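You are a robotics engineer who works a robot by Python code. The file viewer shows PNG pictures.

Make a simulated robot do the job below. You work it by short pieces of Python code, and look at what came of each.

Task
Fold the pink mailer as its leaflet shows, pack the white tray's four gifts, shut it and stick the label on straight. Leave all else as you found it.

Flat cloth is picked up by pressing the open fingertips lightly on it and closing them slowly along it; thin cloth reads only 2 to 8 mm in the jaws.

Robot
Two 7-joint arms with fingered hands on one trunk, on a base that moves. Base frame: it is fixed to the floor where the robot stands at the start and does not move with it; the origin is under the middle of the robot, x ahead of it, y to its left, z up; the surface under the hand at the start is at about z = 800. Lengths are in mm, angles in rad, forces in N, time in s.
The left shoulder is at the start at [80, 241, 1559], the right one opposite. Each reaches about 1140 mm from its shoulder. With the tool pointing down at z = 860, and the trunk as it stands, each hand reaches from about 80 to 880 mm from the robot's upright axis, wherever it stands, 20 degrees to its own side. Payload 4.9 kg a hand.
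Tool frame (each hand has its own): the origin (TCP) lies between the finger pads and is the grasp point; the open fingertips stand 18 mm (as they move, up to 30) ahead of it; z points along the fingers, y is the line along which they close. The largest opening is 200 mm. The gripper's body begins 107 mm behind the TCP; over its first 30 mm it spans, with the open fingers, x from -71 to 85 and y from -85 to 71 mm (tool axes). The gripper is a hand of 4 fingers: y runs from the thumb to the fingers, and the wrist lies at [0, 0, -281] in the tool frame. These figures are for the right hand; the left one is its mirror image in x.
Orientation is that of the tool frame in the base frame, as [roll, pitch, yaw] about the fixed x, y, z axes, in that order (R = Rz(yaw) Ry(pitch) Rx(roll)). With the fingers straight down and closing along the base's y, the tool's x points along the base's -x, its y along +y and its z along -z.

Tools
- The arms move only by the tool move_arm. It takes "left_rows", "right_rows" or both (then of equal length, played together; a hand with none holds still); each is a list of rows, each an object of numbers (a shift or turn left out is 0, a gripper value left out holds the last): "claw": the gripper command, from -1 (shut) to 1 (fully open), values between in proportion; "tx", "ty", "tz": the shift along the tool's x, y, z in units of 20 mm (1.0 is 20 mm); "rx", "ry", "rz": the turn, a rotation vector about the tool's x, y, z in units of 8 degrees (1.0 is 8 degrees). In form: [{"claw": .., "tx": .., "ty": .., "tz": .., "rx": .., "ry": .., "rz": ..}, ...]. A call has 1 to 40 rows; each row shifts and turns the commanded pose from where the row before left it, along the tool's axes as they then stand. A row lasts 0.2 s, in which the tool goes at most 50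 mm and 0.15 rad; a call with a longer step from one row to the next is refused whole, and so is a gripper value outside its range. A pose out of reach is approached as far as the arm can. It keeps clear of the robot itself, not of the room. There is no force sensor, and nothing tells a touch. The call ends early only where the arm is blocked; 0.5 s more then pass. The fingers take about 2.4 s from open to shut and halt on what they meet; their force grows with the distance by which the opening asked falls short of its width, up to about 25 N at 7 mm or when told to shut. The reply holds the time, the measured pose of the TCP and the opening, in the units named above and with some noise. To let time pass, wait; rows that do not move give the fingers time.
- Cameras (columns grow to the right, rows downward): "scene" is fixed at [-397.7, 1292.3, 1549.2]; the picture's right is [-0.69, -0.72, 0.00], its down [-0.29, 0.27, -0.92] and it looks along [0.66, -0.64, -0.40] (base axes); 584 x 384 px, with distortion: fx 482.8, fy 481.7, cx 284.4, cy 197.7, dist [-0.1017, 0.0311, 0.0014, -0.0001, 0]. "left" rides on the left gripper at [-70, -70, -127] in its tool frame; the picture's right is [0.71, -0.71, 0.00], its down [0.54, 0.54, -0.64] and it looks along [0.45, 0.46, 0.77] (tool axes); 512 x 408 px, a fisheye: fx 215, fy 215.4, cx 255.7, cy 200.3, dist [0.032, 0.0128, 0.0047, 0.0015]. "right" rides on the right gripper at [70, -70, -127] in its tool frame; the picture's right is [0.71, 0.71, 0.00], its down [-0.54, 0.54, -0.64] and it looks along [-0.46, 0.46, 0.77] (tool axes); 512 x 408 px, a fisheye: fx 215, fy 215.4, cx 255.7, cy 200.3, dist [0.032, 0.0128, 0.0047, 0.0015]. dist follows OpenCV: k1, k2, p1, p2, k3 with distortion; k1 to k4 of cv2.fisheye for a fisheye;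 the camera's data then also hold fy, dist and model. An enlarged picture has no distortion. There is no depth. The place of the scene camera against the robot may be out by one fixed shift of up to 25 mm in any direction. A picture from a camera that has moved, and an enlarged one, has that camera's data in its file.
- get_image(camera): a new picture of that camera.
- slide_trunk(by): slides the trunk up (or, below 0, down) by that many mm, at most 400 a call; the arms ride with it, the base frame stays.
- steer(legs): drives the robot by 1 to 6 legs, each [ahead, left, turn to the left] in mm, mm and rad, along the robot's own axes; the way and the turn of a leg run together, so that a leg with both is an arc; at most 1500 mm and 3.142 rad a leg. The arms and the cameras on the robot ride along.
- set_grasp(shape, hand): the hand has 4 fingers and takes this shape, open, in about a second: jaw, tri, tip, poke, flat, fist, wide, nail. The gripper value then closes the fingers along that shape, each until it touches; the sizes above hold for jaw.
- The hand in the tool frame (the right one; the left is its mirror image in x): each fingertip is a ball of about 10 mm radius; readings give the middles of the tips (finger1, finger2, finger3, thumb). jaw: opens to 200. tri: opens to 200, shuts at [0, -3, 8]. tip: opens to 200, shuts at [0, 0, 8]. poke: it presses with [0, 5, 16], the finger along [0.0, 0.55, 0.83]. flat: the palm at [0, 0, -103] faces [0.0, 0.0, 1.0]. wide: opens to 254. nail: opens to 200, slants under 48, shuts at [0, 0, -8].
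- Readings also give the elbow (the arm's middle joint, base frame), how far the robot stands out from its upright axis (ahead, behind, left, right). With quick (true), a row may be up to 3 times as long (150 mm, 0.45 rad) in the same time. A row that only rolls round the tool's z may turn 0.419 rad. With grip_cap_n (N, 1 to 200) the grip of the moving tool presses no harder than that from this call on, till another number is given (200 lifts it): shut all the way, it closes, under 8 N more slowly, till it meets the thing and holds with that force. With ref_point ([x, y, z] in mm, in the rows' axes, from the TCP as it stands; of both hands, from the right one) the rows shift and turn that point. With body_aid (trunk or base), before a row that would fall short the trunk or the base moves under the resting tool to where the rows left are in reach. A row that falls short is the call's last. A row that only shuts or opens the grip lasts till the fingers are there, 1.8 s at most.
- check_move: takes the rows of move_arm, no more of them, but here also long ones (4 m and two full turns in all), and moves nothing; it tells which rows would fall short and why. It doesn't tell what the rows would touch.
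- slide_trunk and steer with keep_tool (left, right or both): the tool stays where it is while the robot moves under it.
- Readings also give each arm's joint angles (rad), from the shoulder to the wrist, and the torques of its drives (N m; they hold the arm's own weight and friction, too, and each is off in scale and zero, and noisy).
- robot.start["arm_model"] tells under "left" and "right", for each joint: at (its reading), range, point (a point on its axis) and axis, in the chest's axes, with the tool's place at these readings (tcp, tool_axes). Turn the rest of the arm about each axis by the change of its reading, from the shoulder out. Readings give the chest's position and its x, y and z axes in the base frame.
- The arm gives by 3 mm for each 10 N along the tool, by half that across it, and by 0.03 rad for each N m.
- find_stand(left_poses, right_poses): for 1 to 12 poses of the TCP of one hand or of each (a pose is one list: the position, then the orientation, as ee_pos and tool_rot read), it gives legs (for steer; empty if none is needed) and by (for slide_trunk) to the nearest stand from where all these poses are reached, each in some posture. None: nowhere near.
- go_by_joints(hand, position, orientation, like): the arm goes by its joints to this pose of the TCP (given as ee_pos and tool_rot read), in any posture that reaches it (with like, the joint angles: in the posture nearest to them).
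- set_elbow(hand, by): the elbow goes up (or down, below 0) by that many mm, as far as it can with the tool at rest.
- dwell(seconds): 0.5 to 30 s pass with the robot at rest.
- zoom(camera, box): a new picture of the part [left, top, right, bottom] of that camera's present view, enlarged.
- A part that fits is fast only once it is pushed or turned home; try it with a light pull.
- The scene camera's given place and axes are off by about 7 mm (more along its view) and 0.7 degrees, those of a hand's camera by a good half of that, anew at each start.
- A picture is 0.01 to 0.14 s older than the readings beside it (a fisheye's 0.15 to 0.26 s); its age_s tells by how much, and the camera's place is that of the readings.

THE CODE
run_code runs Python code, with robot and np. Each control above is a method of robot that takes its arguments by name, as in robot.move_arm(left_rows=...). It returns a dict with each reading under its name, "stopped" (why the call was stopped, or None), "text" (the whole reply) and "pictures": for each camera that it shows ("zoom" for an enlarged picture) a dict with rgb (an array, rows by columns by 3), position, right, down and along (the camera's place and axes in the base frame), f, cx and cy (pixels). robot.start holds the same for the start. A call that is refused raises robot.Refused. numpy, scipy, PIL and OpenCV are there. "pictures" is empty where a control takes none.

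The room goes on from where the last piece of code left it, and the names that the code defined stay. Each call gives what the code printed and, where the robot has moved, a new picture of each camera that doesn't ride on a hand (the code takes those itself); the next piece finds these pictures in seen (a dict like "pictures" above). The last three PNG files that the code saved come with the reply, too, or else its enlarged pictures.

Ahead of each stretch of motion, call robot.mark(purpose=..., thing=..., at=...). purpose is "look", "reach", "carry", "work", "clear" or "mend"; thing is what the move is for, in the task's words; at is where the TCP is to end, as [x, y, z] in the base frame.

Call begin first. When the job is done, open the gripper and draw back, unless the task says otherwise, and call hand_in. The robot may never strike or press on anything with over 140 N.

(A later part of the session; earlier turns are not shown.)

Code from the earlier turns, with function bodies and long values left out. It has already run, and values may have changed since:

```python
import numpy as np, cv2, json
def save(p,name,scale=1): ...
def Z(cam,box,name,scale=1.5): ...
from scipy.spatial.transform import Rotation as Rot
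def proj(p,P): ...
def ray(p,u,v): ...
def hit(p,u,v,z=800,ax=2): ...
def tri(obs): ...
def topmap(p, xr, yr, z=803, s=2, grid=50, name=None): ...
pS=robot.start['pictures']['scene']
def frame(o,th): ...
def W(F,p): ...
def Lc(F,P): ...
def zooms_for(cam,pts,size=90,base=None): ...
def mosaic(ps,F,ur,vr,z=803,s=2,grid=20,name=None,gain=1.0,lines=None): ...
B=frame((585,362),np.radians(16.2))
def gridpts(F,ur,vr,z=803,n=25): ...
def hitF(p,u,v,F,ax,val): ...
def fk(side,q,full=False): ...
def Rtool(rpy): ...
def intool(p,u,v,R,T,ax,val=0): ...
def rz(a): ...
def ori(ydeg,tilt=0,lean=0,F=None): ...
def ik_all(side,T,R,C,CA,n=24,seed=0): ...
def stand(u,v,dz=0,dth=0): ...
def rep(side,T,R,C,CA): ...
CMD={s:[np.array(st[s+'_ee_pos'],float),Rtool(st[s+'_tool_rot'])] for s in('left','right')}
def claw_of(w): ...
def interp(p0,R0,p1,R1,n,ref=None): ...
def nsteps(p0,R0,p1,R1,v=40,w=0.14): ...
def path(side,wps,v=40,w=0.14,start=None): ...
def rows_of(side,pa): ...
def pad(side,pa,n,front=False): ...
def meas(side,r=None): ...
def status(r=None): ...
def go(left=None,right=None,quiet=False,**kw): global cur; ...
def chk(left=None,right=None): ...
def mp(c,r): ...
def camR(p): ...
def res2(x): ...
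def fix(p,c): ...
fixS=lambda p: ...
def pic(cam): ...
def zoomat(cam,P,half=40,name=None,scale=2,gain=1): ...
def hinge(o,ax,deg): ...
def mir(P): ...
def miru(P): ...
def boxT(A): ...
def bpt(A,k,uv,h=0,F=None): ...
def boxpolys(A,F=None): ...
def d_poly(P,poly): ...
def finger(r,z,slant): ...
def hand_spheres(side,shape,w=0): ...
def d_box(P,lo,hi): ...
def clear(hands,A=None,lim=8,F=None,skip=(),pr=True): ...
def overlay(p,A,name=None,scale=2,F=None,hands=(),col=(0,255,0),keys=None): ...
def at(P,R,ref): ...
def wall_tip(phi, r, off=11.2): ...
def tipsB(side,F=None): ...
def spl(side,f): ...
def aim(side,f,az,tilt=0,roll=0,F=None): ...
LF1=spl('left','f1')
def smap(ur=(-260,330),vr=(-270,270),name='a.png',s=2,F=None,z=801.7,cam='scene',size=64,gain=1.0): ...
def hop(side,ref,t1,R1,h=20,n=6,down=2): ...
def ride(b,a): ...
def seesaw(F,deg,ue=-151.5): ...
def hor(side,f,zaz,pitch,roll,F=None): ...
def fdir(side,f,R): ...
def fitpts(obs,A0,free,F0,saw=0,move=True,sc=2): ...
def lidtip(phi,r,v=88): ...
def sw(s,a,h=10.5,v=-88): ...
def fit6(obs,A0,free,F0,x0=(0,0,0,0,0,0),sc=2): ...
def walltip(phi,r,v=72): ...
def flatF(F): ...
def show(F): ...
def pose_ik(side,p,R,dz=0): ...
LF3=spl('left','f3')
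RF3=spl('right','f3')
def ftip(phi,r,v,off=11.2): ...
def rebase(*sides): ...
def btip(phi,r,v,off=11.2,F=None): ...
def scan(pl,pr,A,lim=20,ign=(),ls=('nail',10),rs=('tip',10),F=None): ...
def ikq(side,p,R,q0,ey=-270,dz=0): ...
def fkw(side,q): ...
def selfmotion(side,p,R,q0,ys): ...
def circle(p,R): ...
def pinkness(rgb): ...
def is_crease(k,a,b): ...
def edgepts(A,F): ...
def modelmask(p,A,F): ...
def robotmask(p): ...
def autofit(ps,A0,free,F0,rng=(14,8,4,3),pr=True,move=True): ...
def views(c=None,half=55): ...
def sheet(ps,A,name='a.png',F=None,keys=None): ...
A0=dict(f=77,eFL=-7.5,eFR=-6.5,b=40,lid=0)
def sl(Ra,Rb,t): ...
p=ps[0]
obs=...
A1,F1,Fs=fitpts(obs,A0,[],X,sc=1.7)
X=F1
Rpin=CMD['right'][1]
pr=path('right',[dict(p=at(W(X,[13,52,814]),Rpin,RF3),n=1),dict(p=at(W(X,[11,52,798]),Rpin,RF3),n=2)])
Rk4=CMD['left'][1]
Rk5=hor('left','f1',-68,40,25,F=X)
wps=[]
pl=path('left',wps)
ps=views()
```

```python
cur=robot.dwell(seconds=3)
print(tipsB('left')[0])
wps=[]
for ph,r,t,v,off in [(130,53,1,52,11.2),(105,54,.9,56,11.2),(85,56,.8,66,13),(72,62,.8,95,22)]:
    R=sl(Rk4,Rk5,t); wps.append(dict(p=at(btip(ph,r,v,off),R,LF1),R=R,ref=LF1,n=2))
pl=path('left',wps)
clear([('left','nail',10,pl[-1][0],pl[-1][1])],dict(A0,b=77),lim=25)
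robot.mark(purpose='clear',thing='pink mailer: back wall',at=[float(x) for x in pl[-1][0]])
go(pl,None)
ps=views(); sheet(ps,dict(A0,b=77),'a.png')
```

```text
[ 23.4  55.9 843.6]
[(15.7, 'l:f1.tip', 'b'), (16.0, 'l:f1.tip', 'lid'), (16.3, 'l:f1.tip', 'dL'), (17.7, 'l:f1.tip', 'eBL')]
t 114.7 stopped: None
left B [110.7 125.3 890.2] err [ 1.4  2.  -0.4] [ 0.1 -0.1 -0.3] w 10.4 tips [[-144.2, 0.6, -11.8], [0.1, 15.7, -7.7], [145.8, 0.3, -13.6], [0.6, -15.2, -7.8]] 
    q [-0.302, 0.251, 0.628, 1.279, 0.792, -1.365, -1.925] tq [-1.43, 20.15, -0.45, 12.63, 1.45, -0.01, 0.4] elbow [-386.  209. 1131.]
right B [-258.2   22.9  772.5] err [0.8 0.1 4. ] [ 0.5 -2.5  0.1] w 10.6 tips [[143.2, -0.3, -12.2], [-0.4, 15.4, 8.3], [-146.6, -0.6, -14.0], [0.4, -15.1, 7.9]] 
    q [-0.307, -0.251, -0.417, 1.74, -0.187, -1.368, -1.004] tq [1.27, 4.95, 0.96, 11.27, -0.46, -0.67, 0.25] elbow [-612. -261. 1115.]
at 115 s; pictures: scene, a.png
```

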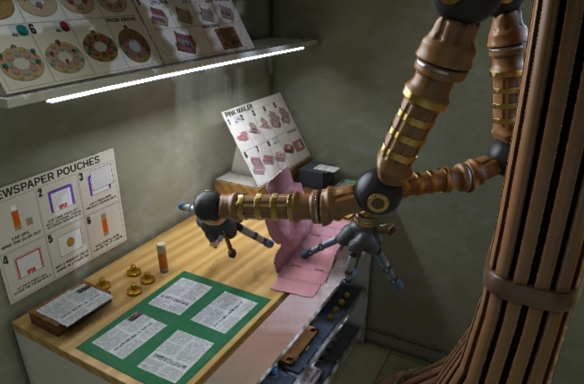

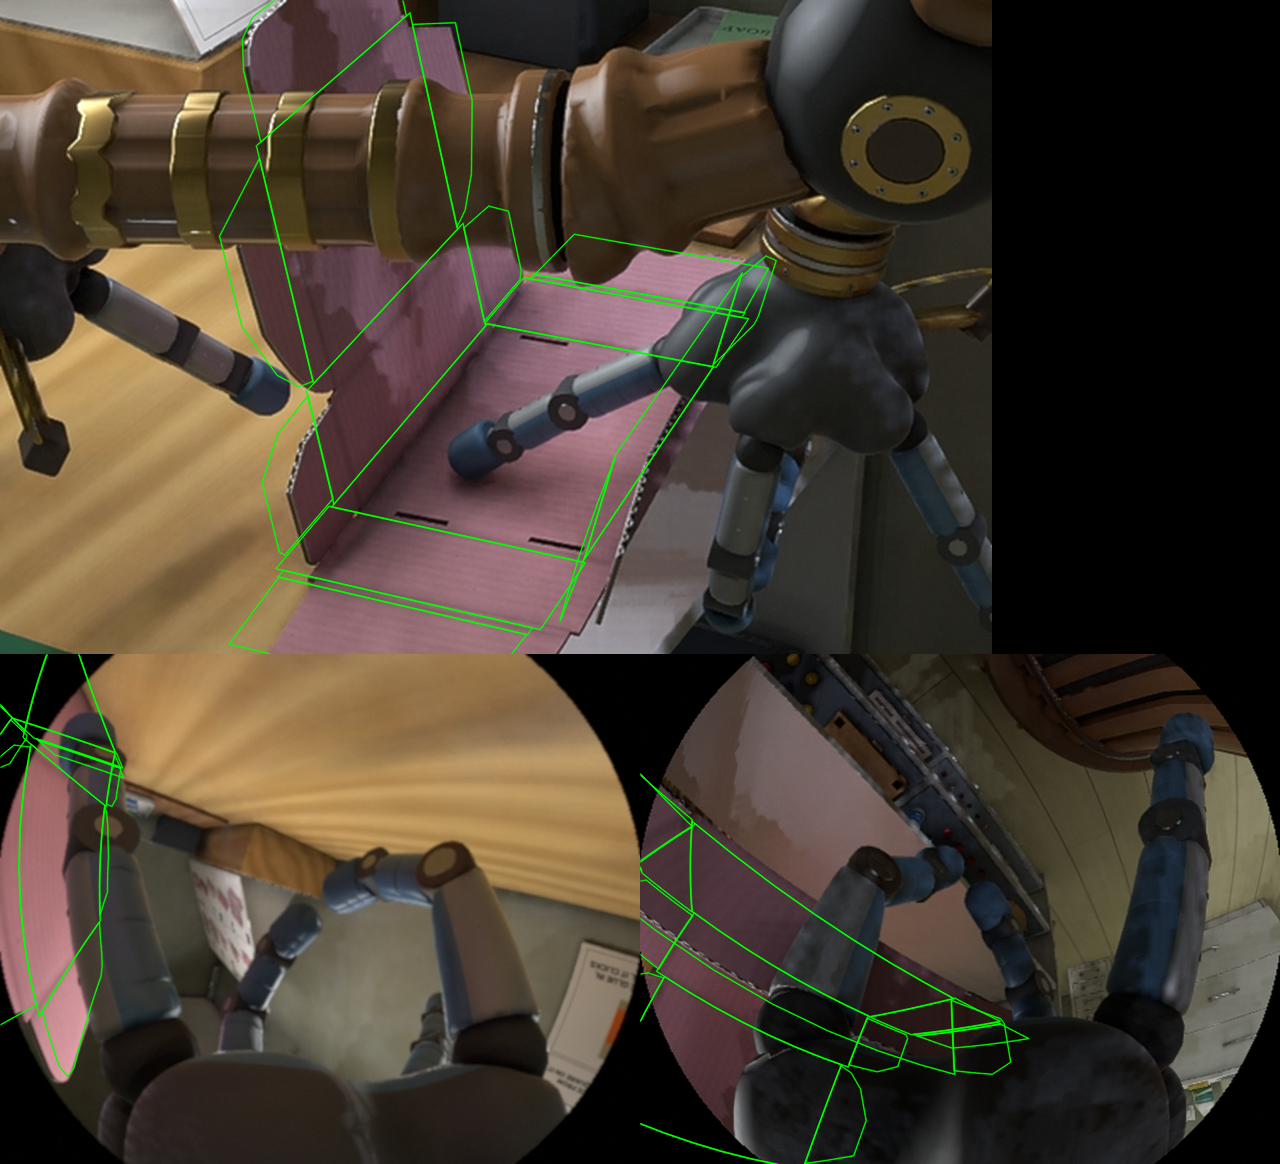

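```python
p=ps[0]
obs=[(p,(422,518.5),'base',(35,102)),(p,(556,545),'base',(-35,102)),(p,(544,340.5),'base',(35,-102)),(p,(331,391),'b',(129.7,99)),(p,(451,27),'dR',(233,-151)),(p,(288,494),'eBL',(111,167.5)),(p,(600,622),'eFL',(-73.5,167.5)),(p,(635,505),'f',(-129.5,106))]
A1,F1,Fs=fitpts(obs,dict(A0,b=77,eBL=-7,eBR=-7),['b','lid','eBL','eFL','f'],X,sc=1.7); show(F1)
sheet(ps,A1,'a.png',F=F1)
```

```text
shift [-12.4   4.3   0.9] saw 0.0 {'b': 75.9, 'lid': -3.8, 'eBL': 2.1, 'eFL': -12.2, 'f': 70.9} res [ 4.1  4.6  3.3  2.2  2.   0.4  6.5 18.5]
box at B [-136.4   -3.6    0. ] turn 7.1
at 115 s; pictures: a.png
```

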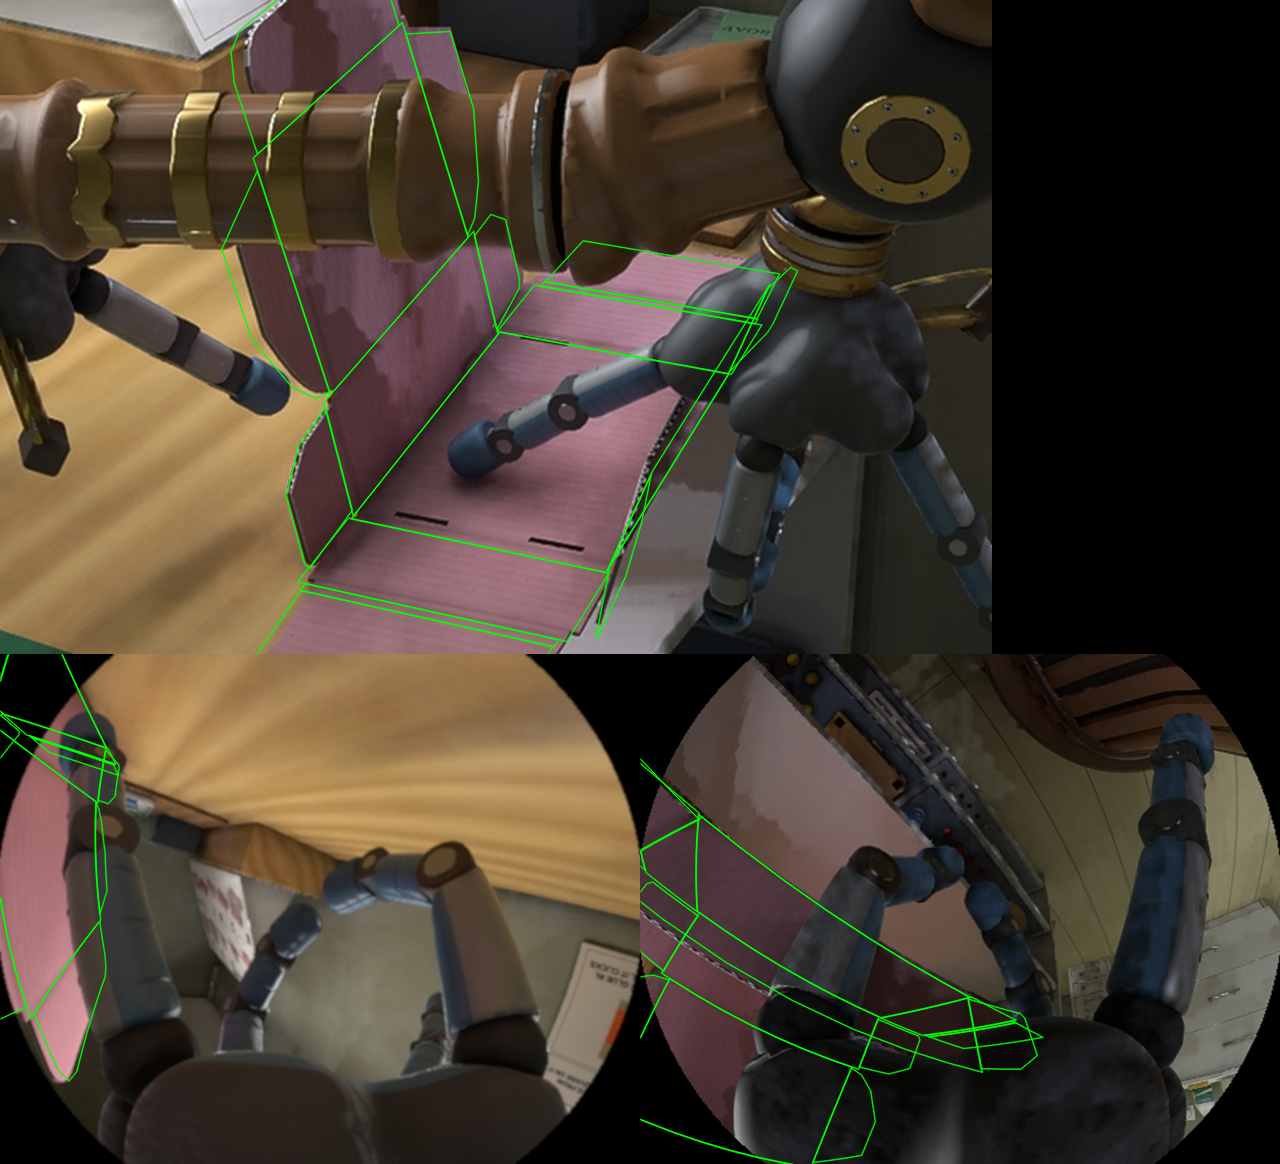

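```python
A1,F1,Fs=fitpts(obs[:7],dict(A0,b=77,eBL=-7,eBR=-7),['b','lid','eBL','eFL'],X,sc=1.7); show(F1)
sheet(ps,A1,'a.png',F=F1)
X=F1; A=dict(A1); print(tipsB('right')[2])
```

```text
shift [-10.6  -1.3   2.6] saw 0.0 {'b': 73.1, 'lid': 3.2, 'eBL': -1.0, 'eFL': -8.7} res [0.3 0.5 0.5 1.2 0.1 0.3 0.3]
box at B [-134.6   -9.2    0. ] turn 8.8
[ 25.1  50.7 810.5]
at 115 s; pictures: a.png
```

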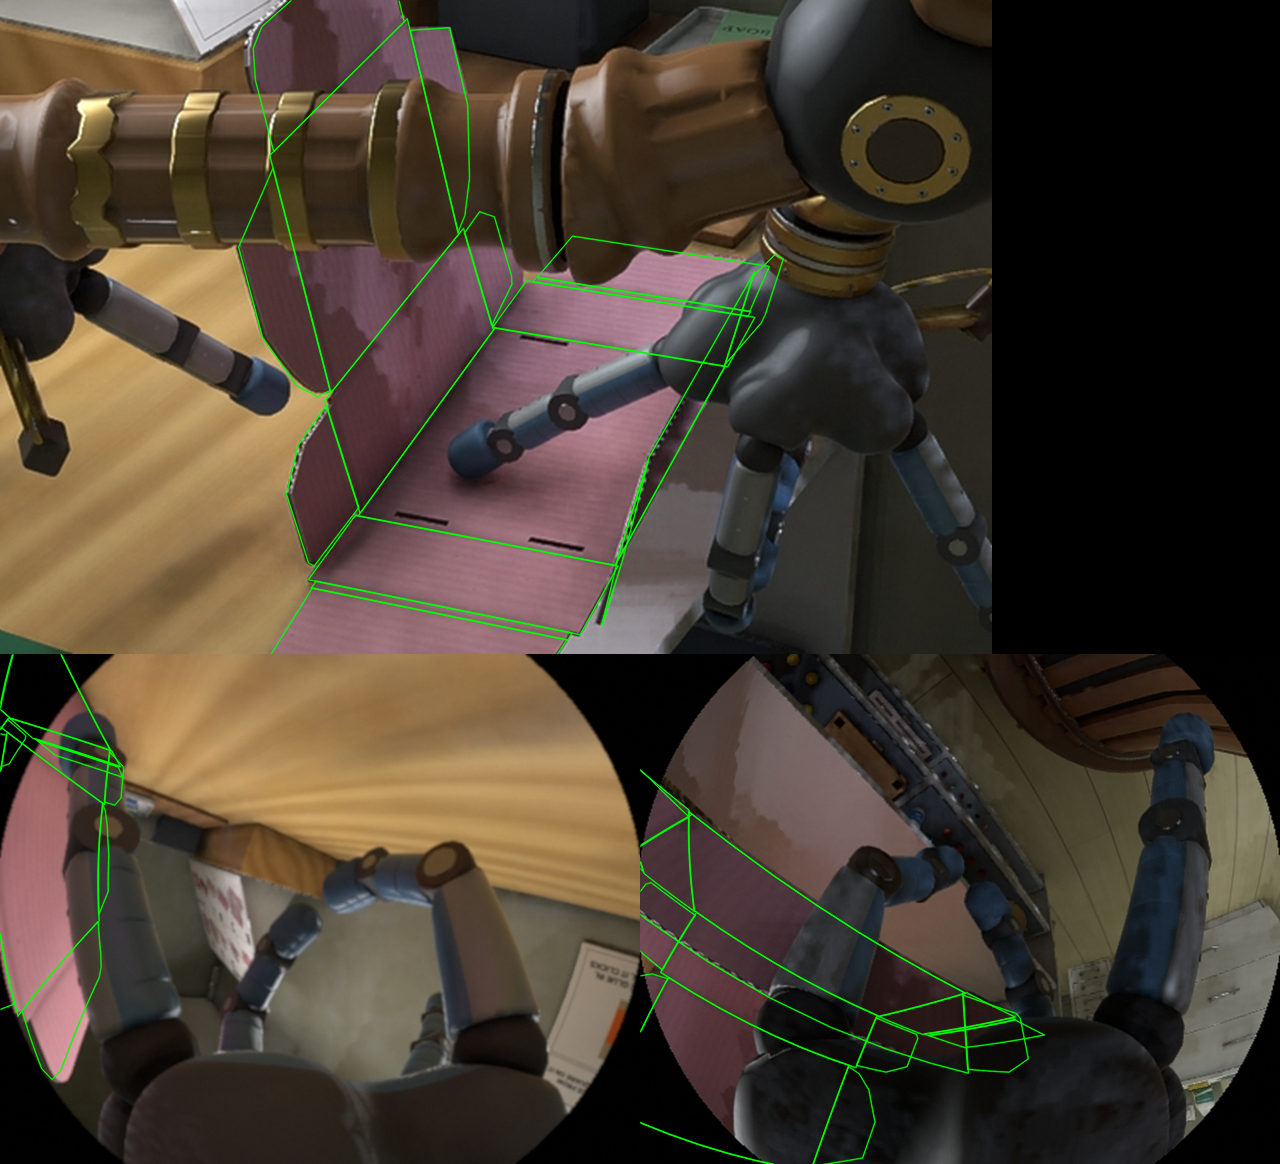

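```python
A.update(b=73,lid=3,f=77,eBL=-3,eBR=-5,eFL=-8,eFR=-7)
def earA(k,e,A_=None,r=28,s=48):
    A_=dict(A_ or A); w='f' if k[1]=='F' else 'b'; Me=0.075*(12+.42*max(e-12,0))/66 if e>0 else 0
    A_[w]=A_[w]+Me*r/s*np.cos(np.radians(e))/0.0042; A_[k]=e; return A_
def eartip(k,e,r=28,s=48,off=11.2,A_=None):
    return bpt(earA(k,e,A_,r,s),k,((-1 if k[1]=='F' else 1)*(66.5+r),(1 if k[2]=='L' else -1)*(105.5+s)),-off)
print('small thing on mat', Lc(B,hit(fixS(pS),133,317,805)).round() if True else '')
rebase('left')
Rv=aim('left','f1',-90,0,0); R0=CMD['left'][1]
print('turn',np.degrees(Rot.from_matrix(Rv@R0.T).magnitude()).round(), tipsB('left')[0])
PIN=[15,5]
Rpin=aim('right','f3',0,-5,0)
t0=W(X,tipsB('right')[2]); 
pr=path('right',[dict(p=at(t0+[0,0,12],CMD['right'][1],RF3),n=2),dict(p=at(W(X,[PIN[0],PIN[1]+4,821]),Rpin,RF3),R=Rpin,ref=RF3,n=2),dict(p=at(W(X,[PIN[0]-2,PIN[1],800]),Rpin,RF3),n=3)])
wps=[dict(p=at(W(X,[122,135,842]),sl(R0,Rv,.3),LF1),R=sl(R0,Rv,.3),ref=LF1,n=3),dict(p=at(eartip('eBL',-3,off=24),sl(R0,Rv,.75),LF1),R=sl(R0,Rv,.75),ref=LF1,n=4)]
EB=[0,25,50,75,100,120,138,152]
for i,e in enumerate(EB):
    R=sl(R0,Rv,min(1,.83+.09*i)); wps.append(dict(p=at(eartip('eBL',e),R,LF1),R=R,ref=LF1,n=1))
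pl=path('left',wps)
prr=pad('right',pr,len(pl))
for i,(a,b_) in enumerate(zip(pl,prr)):
    Ai=A if i<7 else earA('eBL',EB[i-7])
    c=clear([('left','nail',10,a[0],a[1]),('right','tip',10,b_[0],b_[1])],Ai,lim=12,pr=False)
    print(i,Lc(X,a[0]+a[1]@LF1).round(),[x for x in c if not x[1].startswith('r:f3') ][:4])
chk(pl,pr)
```

```text
small thing on mat [117. 519. 805.]
turn 105.0 [123.4  91.7 852.7]
0 [123. 107. 849.] []
1 [122. 121. 845.] []
2 [122. 135. 842.] [(-11.9, 'l:f3.tip', 'glue')]
3 [117. 139. 836.] [(7.9, 'l:th.mid', 'mat'), (10.4, 'l:th.mid', 'table')]
4 [111. 144. 831.] [(-0.6, 'l:th.mid', 'mat'), (1.9, 'l:th.mid', 'table')]
5 [106. 148. 825.] [(-6.0, 'l:th.mid', 'mat'), (-3.5, 'l:th.mid', 'table')]
6 [100. 152. 820.] [(-9.3, 'l:f3.tip', 'mat'), (-6.8, 'l:f3.tip', 'table'), (8.9, 'l:f1.mid', 'eBL')]
7 [ 85. 153. 824.] [(-3.6, 'l:f1.mid', 'eBL'), (-2.5, 'l:f3.tip', 'mat'), (0.0, 'l:f3.tip', 'table')]
8 [ 64. 154. 830.] [(-0.2, 'l:f1.tip', 'eBL'), (9.0, 'l:th.tip', 'mat'), (11.5, 'l:th.tip', 'table')]
9 [ 45. 145. 835.] [(-0.3, 'l:f1.tip', 'eBL')]
10 [ 32. 129. 839.] [(-0.4, 'l:f1.tip', 'eBL')]
11 [ 29. 108. 843.] [(-0.4, 'l:f1.tip', 'eBL')]
12 [ 33.  91. 844.] [(-0.4, 'l:f1.tip', 'eBL')]
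13 [ 41.  77. 843.] [(-0.3, 'l:f1.tip', 'eBL')]
14 [ 50.  68. 840.] [(-0.2, 'l:f1.tip', 'eBL')]
every row is in reach
left fingertips at the last pose, as now bent (base frame): [[475.0, 398.0, 841.0], [427.0, 534.0, 837.0], [351.0, 660.0, 843.0], [400.0, 522.0, 837.0]]
right fingertips at the last pose, as now bent (base frame): [[210.0, 204.0, 774.0], [334.0, 279.0, 768.0], [470.0, 328.0, 803.0], [347.0, 252.0, 768.0]]
at 115 s; pictures: scene
```

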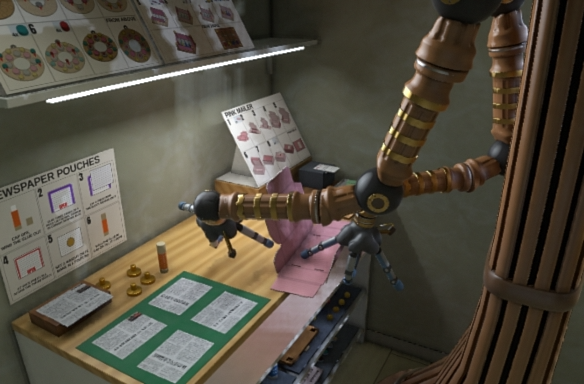

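```python
def Rl(az,tilt=8,roll=0): return aim('left','f1',az,tilt,roll)
print(fdir('left','f1',R0), Lc(B,meas('left')[0]+R0@LF3).round())
wps=[dict(p=at(W(X,[122,100,856]),Rl(-130,18,-20),LF1),R=Rl(-130,18,-20),ref=LF1,n=6),
     dict(p=at(eartip('eBL',-3,r=33,s=50,off=24),Rl(-110,9,-5),LF1),R=Rl(-110,9,-5),ref=LF1,n=4)]
EB=[0,25,50,75,100,120,138,152]; AZ=[-110,-108,-104,-99,-93,-88,-84,-80]
for e,az in zip(EB,AZ):
    R=Rl(az,8 if e<60 else 5,0); wps.append(dict(p=at(eartip('eBL',e,r=32 if e<60 else 28,s=50 if e<60 else 48),R,LF1),R=R,ref=LF1,n=1))
pl=path('left',wps); n0=len(pl)-len(EB)
prr=pad('right',pr,len(pl))
for i,(a,b_) in enumerate(zip(pl,prr)):
    Ai=A if i<n0 else earA('eBL',EB[i-n0])
    c=clear([('left','nail',10,a[0],a[1]),('right','tip',10,b_[0],b_[1])],Ai,lim=25,pr=False)
    print(i,Lc(X,a[0]+a[1]@LF1).round(),Lc(B,a[0]+a[1]@LF3).round(),[x for x in c if not x[1].startswith('r:') ][:4])
rows=rows_of('left',pl); print(max(np.linalg.norm([r['tx'],r['ty'],r['tz']])*20 for r in rows),max(np.linalg.norm([r['rx'],r['ry'],r['rz']])*8 for r in rows))
```

```text
(np.float64(-119.0), np.float64(40.0)) [240. 167. 942.]
0 [123.  94. 853.] [229. 208. 933.] []
1 [123.  95. 854.] [212. 247. 927.] []
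2 [123.  96. 854.] [188. 283. 925.] [(22.5, 'l:f3.tip', 'glue')]
3 [122.  97. 855.] [158. 314. 926.] [(19.7, 'l:palm', 'dL')]
4 [122.  99. 855.] [124. 340. 931.] [(12.9, 'l:palm', 'dL')]
5 [122. 100. 856.] [ 87. 359. 940.] [(6.5, 'l:f1.prox', 'dL'), (24.1, 'l:f1.dist', 'lid')]
6 [117. 114. 848.] [ 66. 381. 921.] [(9.6, 'l:f1.prox', 'dL'), (21.2, 'l:f1.dist', 'eBL'), (23.3, 'l:f1.dist', 'b')]
7 [112. 127. 840.] [ 43. 402. 902.] [(14.9, 'l:f1.prox', 'dL'), (16.2, 'l:f1.dist', 'eBL')]
8 [107. 141. 832.] [ 19. 422. 885.] [(12.4, 'l:f1.dist', 'eBL'), (22.7, 'l:f1.tip', 'table')]
9 [102. 154. 824.] [ -6. 440. 869.] [(9.3, 'l:f1.dist', 'eBL'), (14.9, 'l:f1.tip', 'table')]
10 [ 87. 156. 828.] [-17. 439. 868.] [(-1.5, 'l:f1.dist', 'eBL'), (18.4, 'l:f1.tip', 'table'), (21.7, 'l:f1.tip', 'oL')]
11 [ 64. 156. 834.] [-50. 437. 875.] [(-0.4, 'l:f1.tip', 'eBL'), (22.5, 'l:f1.tip', 'oL'), (24.8, 'l:f1.tip', 'table')]
12 [ 44. 146. 839.] [-88. 427. 879.] [(-0.5, 'l:f1.tip', 'eBL')]
13 [ 32. 129. 839.] [-122.  411.  864.] [(-0.4, 'l:f1.tip', 'eBL')]
14 [ 29. 108. 843.] [-152.  389.  868.] [(-0.4, 'l:f1.tip', 'eBL')]
15 [ 33.  91. 844.] [-170.  369.  869.] [(-0.4, 'l:f1.tip', 'eBL')]
16 [ 41.  77. 843.] [-179.  352.  868.] [(-0.3, 'l:f1.tip', 'eBL')]
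17 [ 50.  68. 840.] [-188.  339.  865.] [(-0.3, 'l:f1.tip', 'eBL'), (21.2, 'l:f1.tip', 'b')]
30.565356288291436 11.097112621200173
at 115 s; pictures: none, as the robot has not moved
```

```python
wps[0]=dict(p=at(W(X,[128,108,857]),Rl(-128,18,-20),LF1),R=Rl(-128,18,-20),ref=LF1,n=9)
wps2=wps+[dict(p=wps[-1]['p'],n=1)]
for P_,az,n in [(eartip('eBL',120),-84,1),(eartip('eBL',90),-84,1),(W(X,[8,148,840]),-82,1),(W(X,[-35,186,838]),-78,2),(W(X,[-92,192,836]),-74,2),(eartip('eFL',-8,r=33,s=52,off=24),-70,1)]:
    R=Rl(az,7,0); wps2.append(dict(p=at(P_,R,LF1),R=R,ref=LF1,n=n))
pl=path('left',wps2)
A2=dict(A,eBL=76)
scan(pl[-6:],None,A2,lim=15,ign=('r:f3.tip','r:f3.dist'))
rows=rows_of('left',pl); print(len(rows),max(np.linalg.norm([r['tx'],r['ty'],r['tz']])*20 for r in rows),max(np.linalg.norm([r['rx'],r['ry'],r['rz']])*8 for r in rows))
robot.mark(purpose='work',thing='pink mailer: back left ear',at=[float(x) for x in pl[-1][0]])
go(pl,pr)
print(tipsB('right')[2],tipsB('left')[0])
ps=views(); sheet(ps,A2,'a.png')
```

```text
6 rows [(4.4, 'row0', 'r:f3.prox', 'f'), (11.2, 'row5', 'l:f1.dist', 'eFL'), (35.9, 'row5', 'f1.tip', 'f2')]
30 47.92036867913551 7.596500076684612
t 121.9 stopped: None
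left B [-328.5  250.9  832.1] err [ 2.4 -2.7  0.6] [ 0.  -0.1  0.4] w 10.4 tips [[-144.8, 0.9, -11.6], [0.1, 15.7, -7.7], [145.8, 0.3, -13.6], [0.6, -15.2, -7.8]] 
    q [-0.41, -0.553, 0.188, 2.103, 0.009, -1.641, 0.756] tq [-0.65, -3.57, 2.99, 12.15, -0.18, -0.37, 0.33] elbow [-711.  317. 1157.]
right B [-261.3  -24.5  779.1] err [ 2.5 -0.3  3.6] [ 0.4 -2.2  0.7] w 10.6 tips [[144.5, 1.0, -11.0], [-0.4, 15.4, 8.3], [-146.6, -0.6, -14.0], [0.4, -15.1, 7.9]] 
    q [-0.284, -0.304, -0.328, 1.806, -0.15, -1.405, -1.127] tq [0.32, 1.57, 0.01, 11.07, -0.38, -0.84, 0.2] elbow [-631. -266. 1122.]
[ 16.2   5.4 811.4] [-100.4  151.   826. ]
at 122 s; pictures: scene, a.png
```

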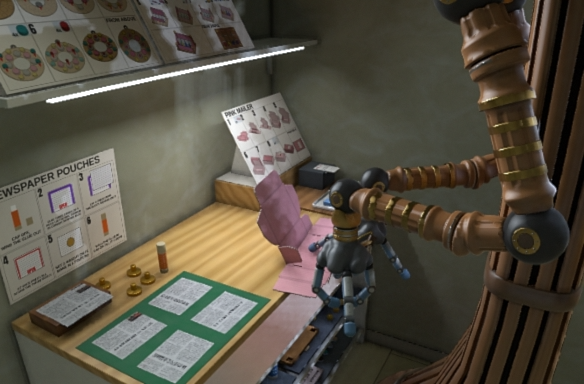

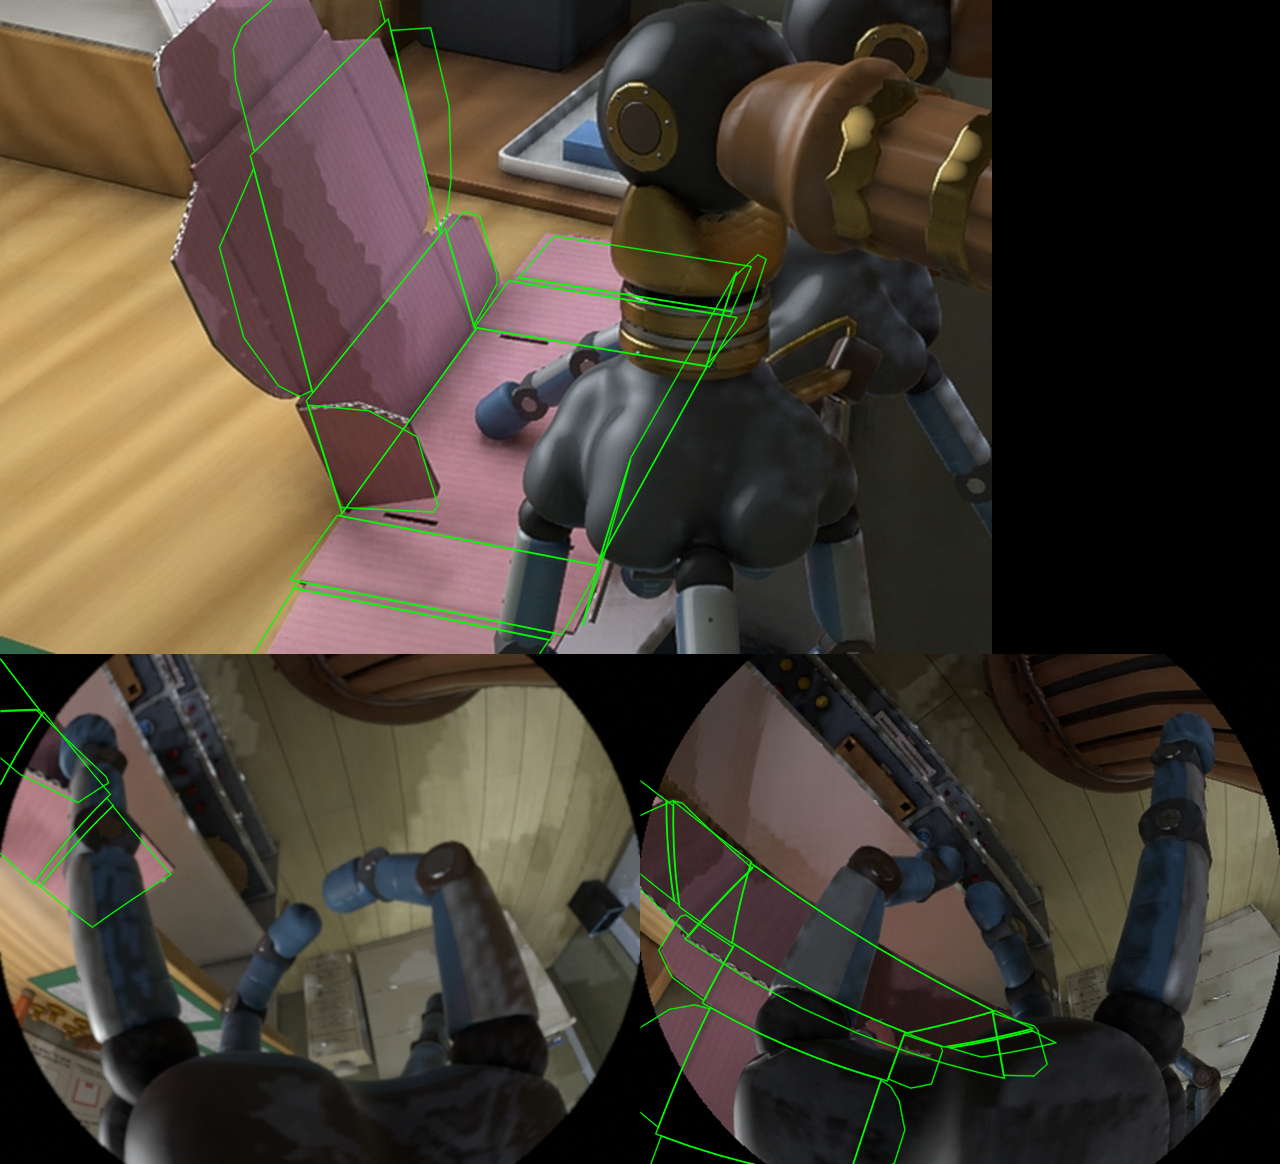

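```python
p=ps[0]
obs=[(p,(411,519),'base',(35,102)),(p,(524,340),'base',(35,-102)),(p,(299,397),'b',(129.7,99)),(p,(380,39),'dR',(233,-151)),(p,(172,259),'dL',(233,151)),(p,(439,492),'eBL',(71.5,166.5)),(p,(409,421),'eBL',(111,167.5)),(p,(554,234),'iR',(60.5,-239.3))]
A1,F1,Fs=fitpts(obs,A2,['b','lid','eBL'],X,sc=1.7); show(F1)
sheet(ps,A1,'a.png',F=F1)
```

```text
shift [-1.6 -0.6  0.8] saw -0.0 {'b': 64.7, 'lid': -0.9, 'eBL': 77.5} res [0.9 1.6 1.6 0.8 0.8 0.5 0.6 1.6]
box at B [-136.3   -9.8    0. ] turn 9.6
at 122 s; pictures: a.png
```

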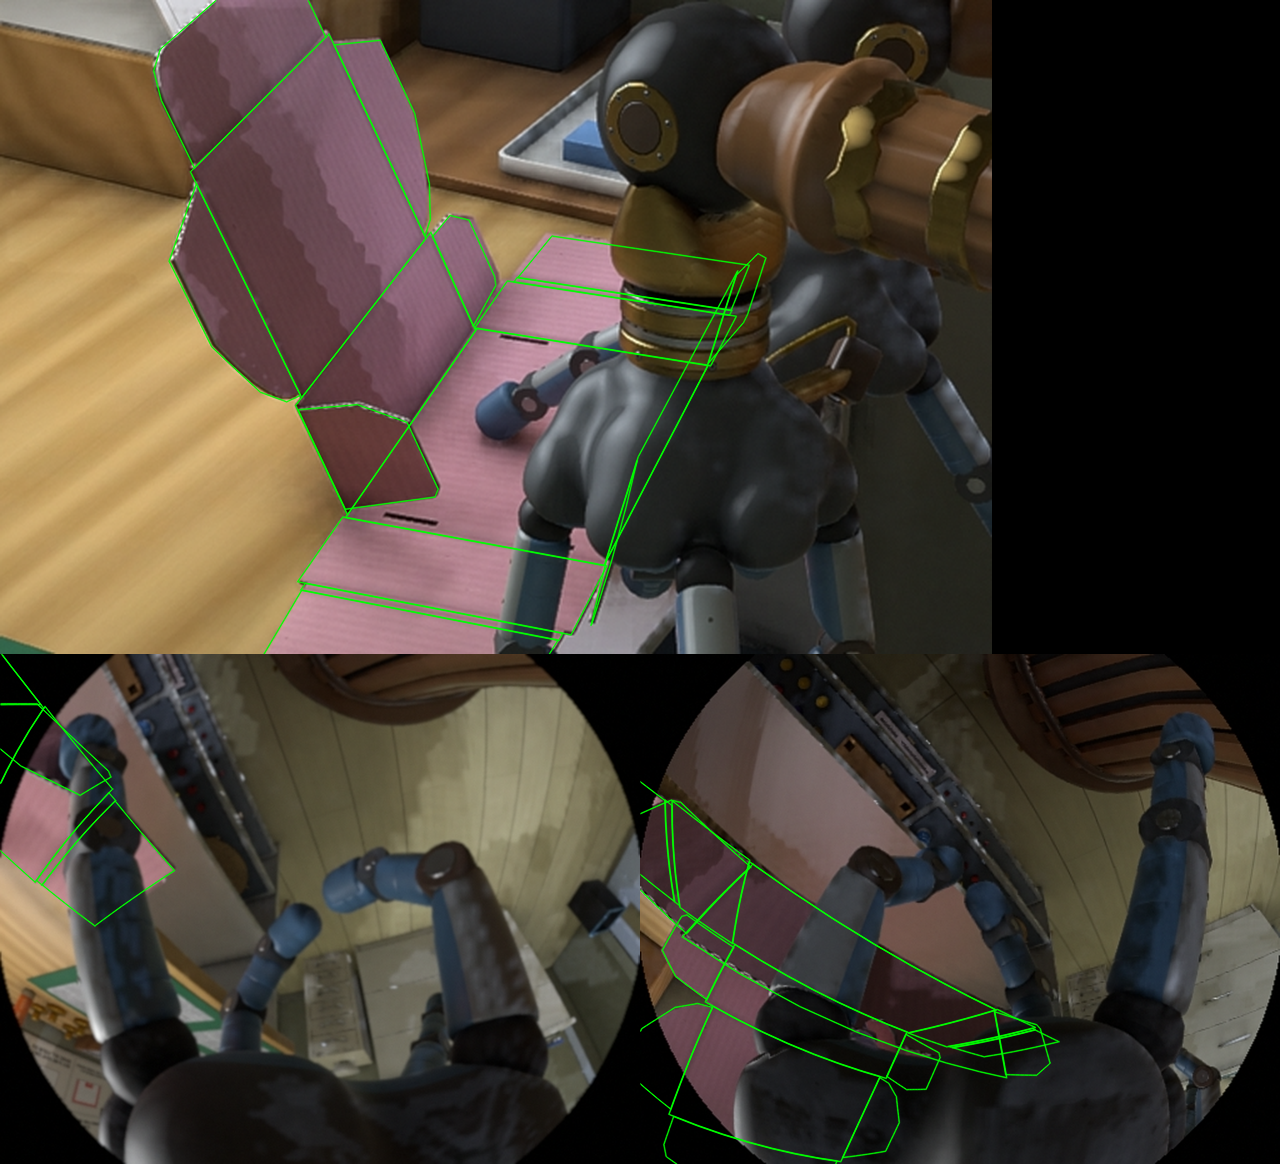

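```python
X=F1; A=dict(A1); rebase('left')
def eartip2(k,e,r,s,off=11.2,wall=None):
    A_=dict(A); A_[k]=e
    if wall is not None: A_['f' if k[1]=='F' else 'b']=wall
    return bpt(A_,k,((-1 if k[1]=='F' else 1)*(66.5+r),(1 if k[2]=='L' else -1)*(105.5+s)),-off),A_
SEQ=[(-3,36,50,-70),(22,38,50,-72),(47,38,50,-76),(72,36,50,-81),(95,32,49,-87),(113,27,48,-92),(128,22,48,-96),(141,18,48,-100),(141,17,48,-100),(120,15,48,-98),(95,16,48,-95),(70,18,48,-92)]
wps=[];AA=[]
for e,r,s,az in SEQ:
    P_,A_=eartip2('eFL',e,r,s,wall=78); R=Rl(az,6,0); wps.append(dict(p=at(P_,R,LF1),R=R,ref=LF1,n=1)); AA.append(A_)
R=Rl(-90,6,0); wps.append(dict(p=at(W(X,[-15,165,838]),R,LF1),R=R,ref=LF1,n=1)); AA.append(dict(A,eFL=73))
pl=path('left',wps)
for i,(a,A_) in enumerate(zip(pl,AA)):
    c=clear([('left','nail',10,a[0],a[1]),('right','tip',10,*CMD['right'])],A_,lim=14,pr=False)
    print(i,Lc(X,a[0]+a[1]@LF1).round(),[x for x in c if not x[1].startswith('r:') ][:4])
rows=rows_of('left',pl); print(len(rows),max(np.linalg.norm([r['tx'],r['ty'],r['tz']])*20 for r in rows),max(np.linalg.norm([r['rx'],r['ry'],r['rz']])*8 for r in rows))
```

```text
0 [-87. 155. 833.] [(-0.5, 'l:f1.dist', 'eFL')]
1 [-66. 156. 840.] [(-0.3, 'l:f1.tip', 'eFL')]
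2 [-46. 148. 844.] [(-0.4, 'l:f1.tip', 'eFL')]
3 [-31. 132. 845.] [(-0.4, 'l:f1.tip', 'eFL')]
4 [-24. 112. 842.] [(-0.4, 'l:f1.tip', 'eFL')]
5 [-25.  97. 837.] [(-0.4, 'l:f1.tip', 'eFL')]
6 [-27.  85. 831.] [(-0.4, 'l:f1.tip', 'eFL')]
7 [-32.  75. 826.] [(-0.3, 'l:f1.tip', 'eFL')]
8 [-32.  75. 825.] [(-0.3, 'l:f1.tip', 'eFL'), (13.5, 'l:f1.tip', 'base')]
9 [-23.  91. 825.] [(-0.4, 'l:f1.tip', 'eFL'), (13.3, 'l:f1.tip', 'base')]
10 [-22. 112. 826.] [(-0.4, 'l:f1.tip', 'eFL')]
11 [-30. 132. 827.] [(-0.4, 'l:f1.tip', 'eFL')]
12 [-15. 165. 838.] []
13 35.8698737972364 6.0
at 122 s; pictures: none, as the robot has not moved
```

```python
robot.mark(purpose='work',thing='pink mailer: front left ear',at=[float(x) for x in pl[-1][0]])
go(pl,None)
print(tipsB('right')[2],tipsB('left')[0])
ps=views(); sheet(ps,dict(A,eFL=73),'a.png')
```

```text
t 125.2 stopped: None
left B [-205.3  291.7  841.6] err [-2.7 -1.7  0.4] [-0.   0.4 -0. ] w 10.4 tips [[-144.8, 0.9, -11.6], [0.1, 15.7, -7.7], [145.8, 0.3, -13.6], [0.6, -15.2, -7.8]] 
    q [-0.489, -0.307, 0.44, 1.951, 0.03, -1.702, 0.237] tq [-1.45, 2.65, 3.26, 12.1, -0.39, -0.36, 0.41] elbow [-613.  293. 1122.]
right B [-260.8  -24.5  779.1] err [ 3.  -0.4  3.6] [ 0.4 -2.2  0.7] w 10.6 tips [[144.5, 1.0, -11.0], [-0.4, 15.4, 8.3], [-146.6, -0.6, -14.0], [0.4, -15.1, 7.9]] 
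    q [-0.284, -0.305, -0.328, 1.808, -0.15, -1.405, -1.127] tq [0.51, 1.84, -0.23, 10.74, -0.21, -1.16, 0.14] elbow [-635. -265. 1119.]
[ 18.4   5.4 811.4] [-17.2 163.5 838. ]
at 125 s; pictures: scene, a.png
```

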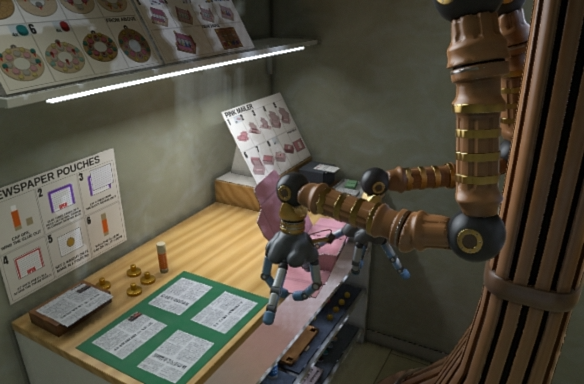

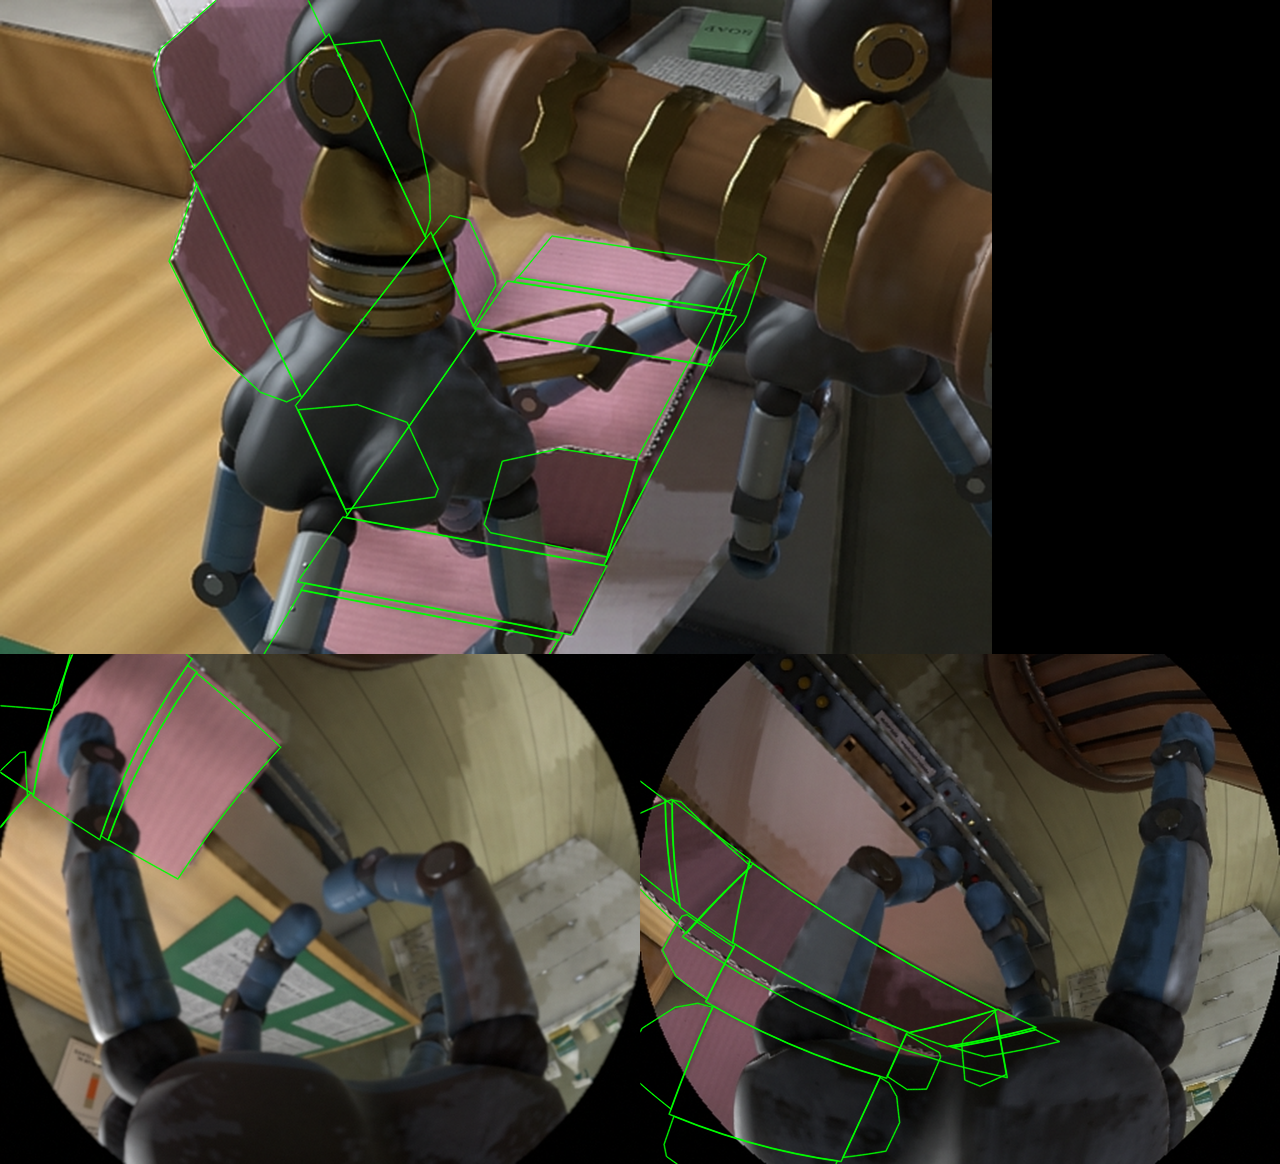

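```python
A.update(eFL=73,f=76); rebase('left')
res=[]
for az in (-115,-122,-130,-138):
  for tilt in (0,6,12):
    for roll in (-35,-25,-15,0,10):
      for v in (88,96):
        R=Rl(az,tilt,roll); worst=[]
        for b_,off in ((65,19),(80,11.2),(93,11.2)):
            p=at(btip(b_,48,v,off),R,LF1)
            c=clear([('left','nail',10,p,R)],dict(A,b=b_),lim=30,pr=False); worst+= [x for x in c if not(x[1] in('l:f1.tip','l:f1.dist') and x[2] in('b','eBL','lid','dL','base','oL','table'))]
        worst.sort(); res.append((worst[0][0] if worst else 30,az,tilt,roll,v,worst[:2]))
res.sort(key=lambda x:-x[0])
for r in res[:14]: print(r)
```

```text
(20.2, -138, 0, 10, 96, [(20.2, 'l:f2.tip', 'table'), (24.1, 'l:f3.tip', 'mat')])
(9.8, -138, 0, 0, 96, [(9.8, 'l:palm', 'dL'), (22.6, 'l:f2.tip', 'table')])
(9.6, -130, 0, 10, 96, [(9.6, 'l:palm', 'dL'), (20.2, 'l:f2.tip', 'table')])
(7.9, -138, 0, -15, 96, [(7.9, 'l:f1.mid', 'dL'), (18.8, 'l:th.mid', 'table')])
(7.4, -122, 0, 10, 96, [(7.4, 'l:palm', 'dL'), (20.2, 'l:f2.tip', 'table')])
(7.0, -138, 0, 10, 88, [(7.0, 'l:cam', 'dL'), (20.2, 'l:f2.tip', 'table')])
(6.5, -138, 6, 10, 96, [(6.5, 'l:palm', 'dL'), (27.4, 'l:palm', 't')])
(6.4, -115, 0, 10, 96, [(6.4, 'l:palm', 'dL'), (20.2, 'l:f2.tip', 'table')])
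(5.9, -130, 0, 10, 88, [(5.9, 'l:palm', 'dL'), (20.2, 'l:f2.tip', 'table')])
(5.5, -130, 0, 0, 96, [(5.5, 'l:palm', 'dL'), (22.6, 'l:f2.tip', 'table')])
(4.8, -138, 0, 0, 88, [(4.8, 'l:palm', 'dL'), (22.6, 'l:f2.tip', 'table')])
(4.6, -138, 6, 10, 88, [(4.6, 'l:cam', 'dL'), (4.7, 'l:palm', 'dL')])
(4.5, -138, 0, -25, 88, [(4.5, 'l:f1.prox', 'dL'), (6.8, 'l:f1.mid', 'b')])
(3.7, -138, 0, -25, 96, [(3.7, 'l:f1.mid', 'dL'), (5.1, 'l:f1.prox', 'dL')])
at 125 s; pictures: none, as the robot has not moved
```

```python
Rb=Rl(-136,3,10)
wps=[dict(p=at(W(X,[65,162,848]),Rl(-110,4,5),LF1),R=Rl(-110,4,5),ref=LF1,n=4),
     dict(p=at(W(X,[120,135,842]),Rl(-131,3,10),LF1),R=Rl(-131,3,10),ref=LF1,n=4),
     dict(p=at(btip(65,48,97,21),Rb,LF1),R=Rb,ref=LF1,n=2)]
n0=10; BB=[72,82,92,99,99,88,78,68]
for b_ in BB: wps.append(dict(p=at(btip(b_,48,95),Rb,LF1),R=Rb,ref=LF1,n=1))
wps.append(dict(p=at(W(X,[112,125,848]),Rl(-132,4,10),LF1),R=Rl(-132,4,10),ref=LF1,n=1))
pl=path('left',wps)
for i,a in enumerate(pl):
    A_=dict(A,b=65 if i<n0 else min(93,BB[i-n0]) if i-n0<7 else 73)
    c=clear([('left','nail',10,a[0],a[1]),('right','tip',10,*CMD['right'])],A_,lim=16,pr=False)
    print(i,Lc(X,a[0]+a[1]@LF1).round(),[x for x in c if not x[1].startswith('r:f3') ][:4])
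rows=rows_of('left',pl); print(len(rows),max(np.linalg.norm([r['tx'],r['ty'],r['tz']])*20 for r in rows),max(np.linalg.norm([r['rx'],r['ry'],r['rz']])*8 for r in rows))
```

```text
0 [  3. 163. 841.] []
1 [ 23. 163. 843.] []
2 [ 44. 162. 846.] []
3 [ 65. 162. 848.] []
4 [ 79. 155. 846.] []
5 [ 92. 149. 845.] []
6 [106. 142. 844.] []
7 [120. 135. 842.] []
8 [113. 116. 839.] []
9 [106.  97. 835.] [(9.5, 'l:f1.tip', 'b'), (10.7, 'l:palm', 'dL'), (11.3, 'l:f1.tip', 'eBL'), (12.1, 'l:f1.dist', 'lid')]
10 [ 92.  95. 843.] [(-0.3, 'l:f1.tip', 'b'), (3.9, 'l:f1.dist', 'lid'), (4.0, 'l:f1.dist', 'eBL'), (4.1, 'l:f1.dist', 'dL')]
11 [ 84.  95. 847.] [(-0.3, 'l:f1.tip', 'b'), (4.2, 'l:f1.tip', 'eBL'), (5.4, 'l:f1.dist', 'lid'), (6.0, 'l:f1.dist', 'dL')]
12 [ 76.  95. 849.] [(-0.3, 'l:f1.tip', 'b'), (4.2, 'l:f1.tip', 'eBL'), (6.7, 'l:f1.dist', 'lid'), (7.5, 'l:f1.dist', 'dL')]
13 [ 70.  95. 850.] [(-5.4, 'l:f1.tip', 'b'), (1.1, 'l:f1.tip', 'eBL'), (2.2, 'l:f1.dist', 'lid'), (2.9, 'l:f1.dist', 'dL')]
14 [ 70.  95. 850.] [(-5.4, 'l:f1.tip', 'b'), (1.1, 'l:f1.tip', 'eBL'), (2.2, 'l:f1.dist', 'lid'), (2.9, 'l:f1.dist', 'dL')]
15 [ 79.  95. 848.] [(-0.3, 'l:f1.tip', 'b'), (4.2, 'l:f1.tip', 'eBL'), (6.3, 'l:f1.dist', 'lid'), (6.9, 'l:f1.dist', 'dL')]
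16 [ 87.  95. 845.] [(-0.3, 'l:f1.tip', 'b'), (4.2, 'l:f1.tip', 'eBL'), (4.8, 'l:f1.dist', 'lid'), (5.4, 'l:f1.dist', 'dL')]
17 [ 95.  95. 841.] [(3.9, 'l:f1.tip', 'b'), (7.4, 'l:f1.tip', 'eBL'), (8.3, 'l:f1.dist', 'lid'), (8.6, 'l:f1.dist', 'dL')]
18 [112. 125. 848.] []
19 39.2947305215501 5.369031489496257
at 125 s; pictures: none, as the robot has not moved
```

```python
wps=wps[:3]
for b_ in [74,86,98,98,92,86,81,76,70]: wps.append(dict(p=at(btip(b_,48,95),Rb,LF1),R=Rb,ref=LF1,n=1))
wps.append(dict(p=at(W(X,[112,128,850]),Rl(-132,4,10),LF1),R=Rl(-132,4,10),ref=LF1,n=1))
pl=path('left',wps)
robot.mark(purpose='work',thing='pink mailer: back wall upright',at=[float(x) for x in pl[-1][0]])
go(pl,None)
print(tipsB('right')[2],tipsB('left')[0])
ps=views(); sheet(ps,dict(A,b=73),'a.png')
```

```text
t 129.8 stopped: None
left B [ 30.3 260.4 848.6] err [-0.   2.8  0.5] [-0.3 -0.  -0.1] w 10.4 tips [[-139.3, -0.3, -7.4], [0.1, 15.7, -7.7], [145.8, 0.3, -13.6], [0.6, -15.2, -7.8]] 
    q [-0.393, 0.347, 0.527, 1.311, -0.333, -1.7, -0.702] tq [-0.34, 23.13, -1.32, 11.86, -0.59, -0.38, 0.46] elbow [-354.  177. 1150.]
right B [-262.5  -24.7  777.3] err [ 1.3 -0.6  1.8] [ 0.2 -1.6  0.4] w 10.6 tips [[144.5, 1.0, -11.0], [-0.4, 15.4, 8.3], [-147.4, 0.1, -15.9], [0.4, -15.1, 7.9]] 
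    q [-0.284, -0.305, -0.332, 1.805, -0.15, -1.41, -1.121] tq [1.52, 4.18, 0.51, 12.16, -0.95, -0.46, 0.32] elbow [-631. -266. 1124.]
[ 17.6   5.6 810.2] [115.1 135.8 847. ]
at 130 s; pictures: scene, a.png
```

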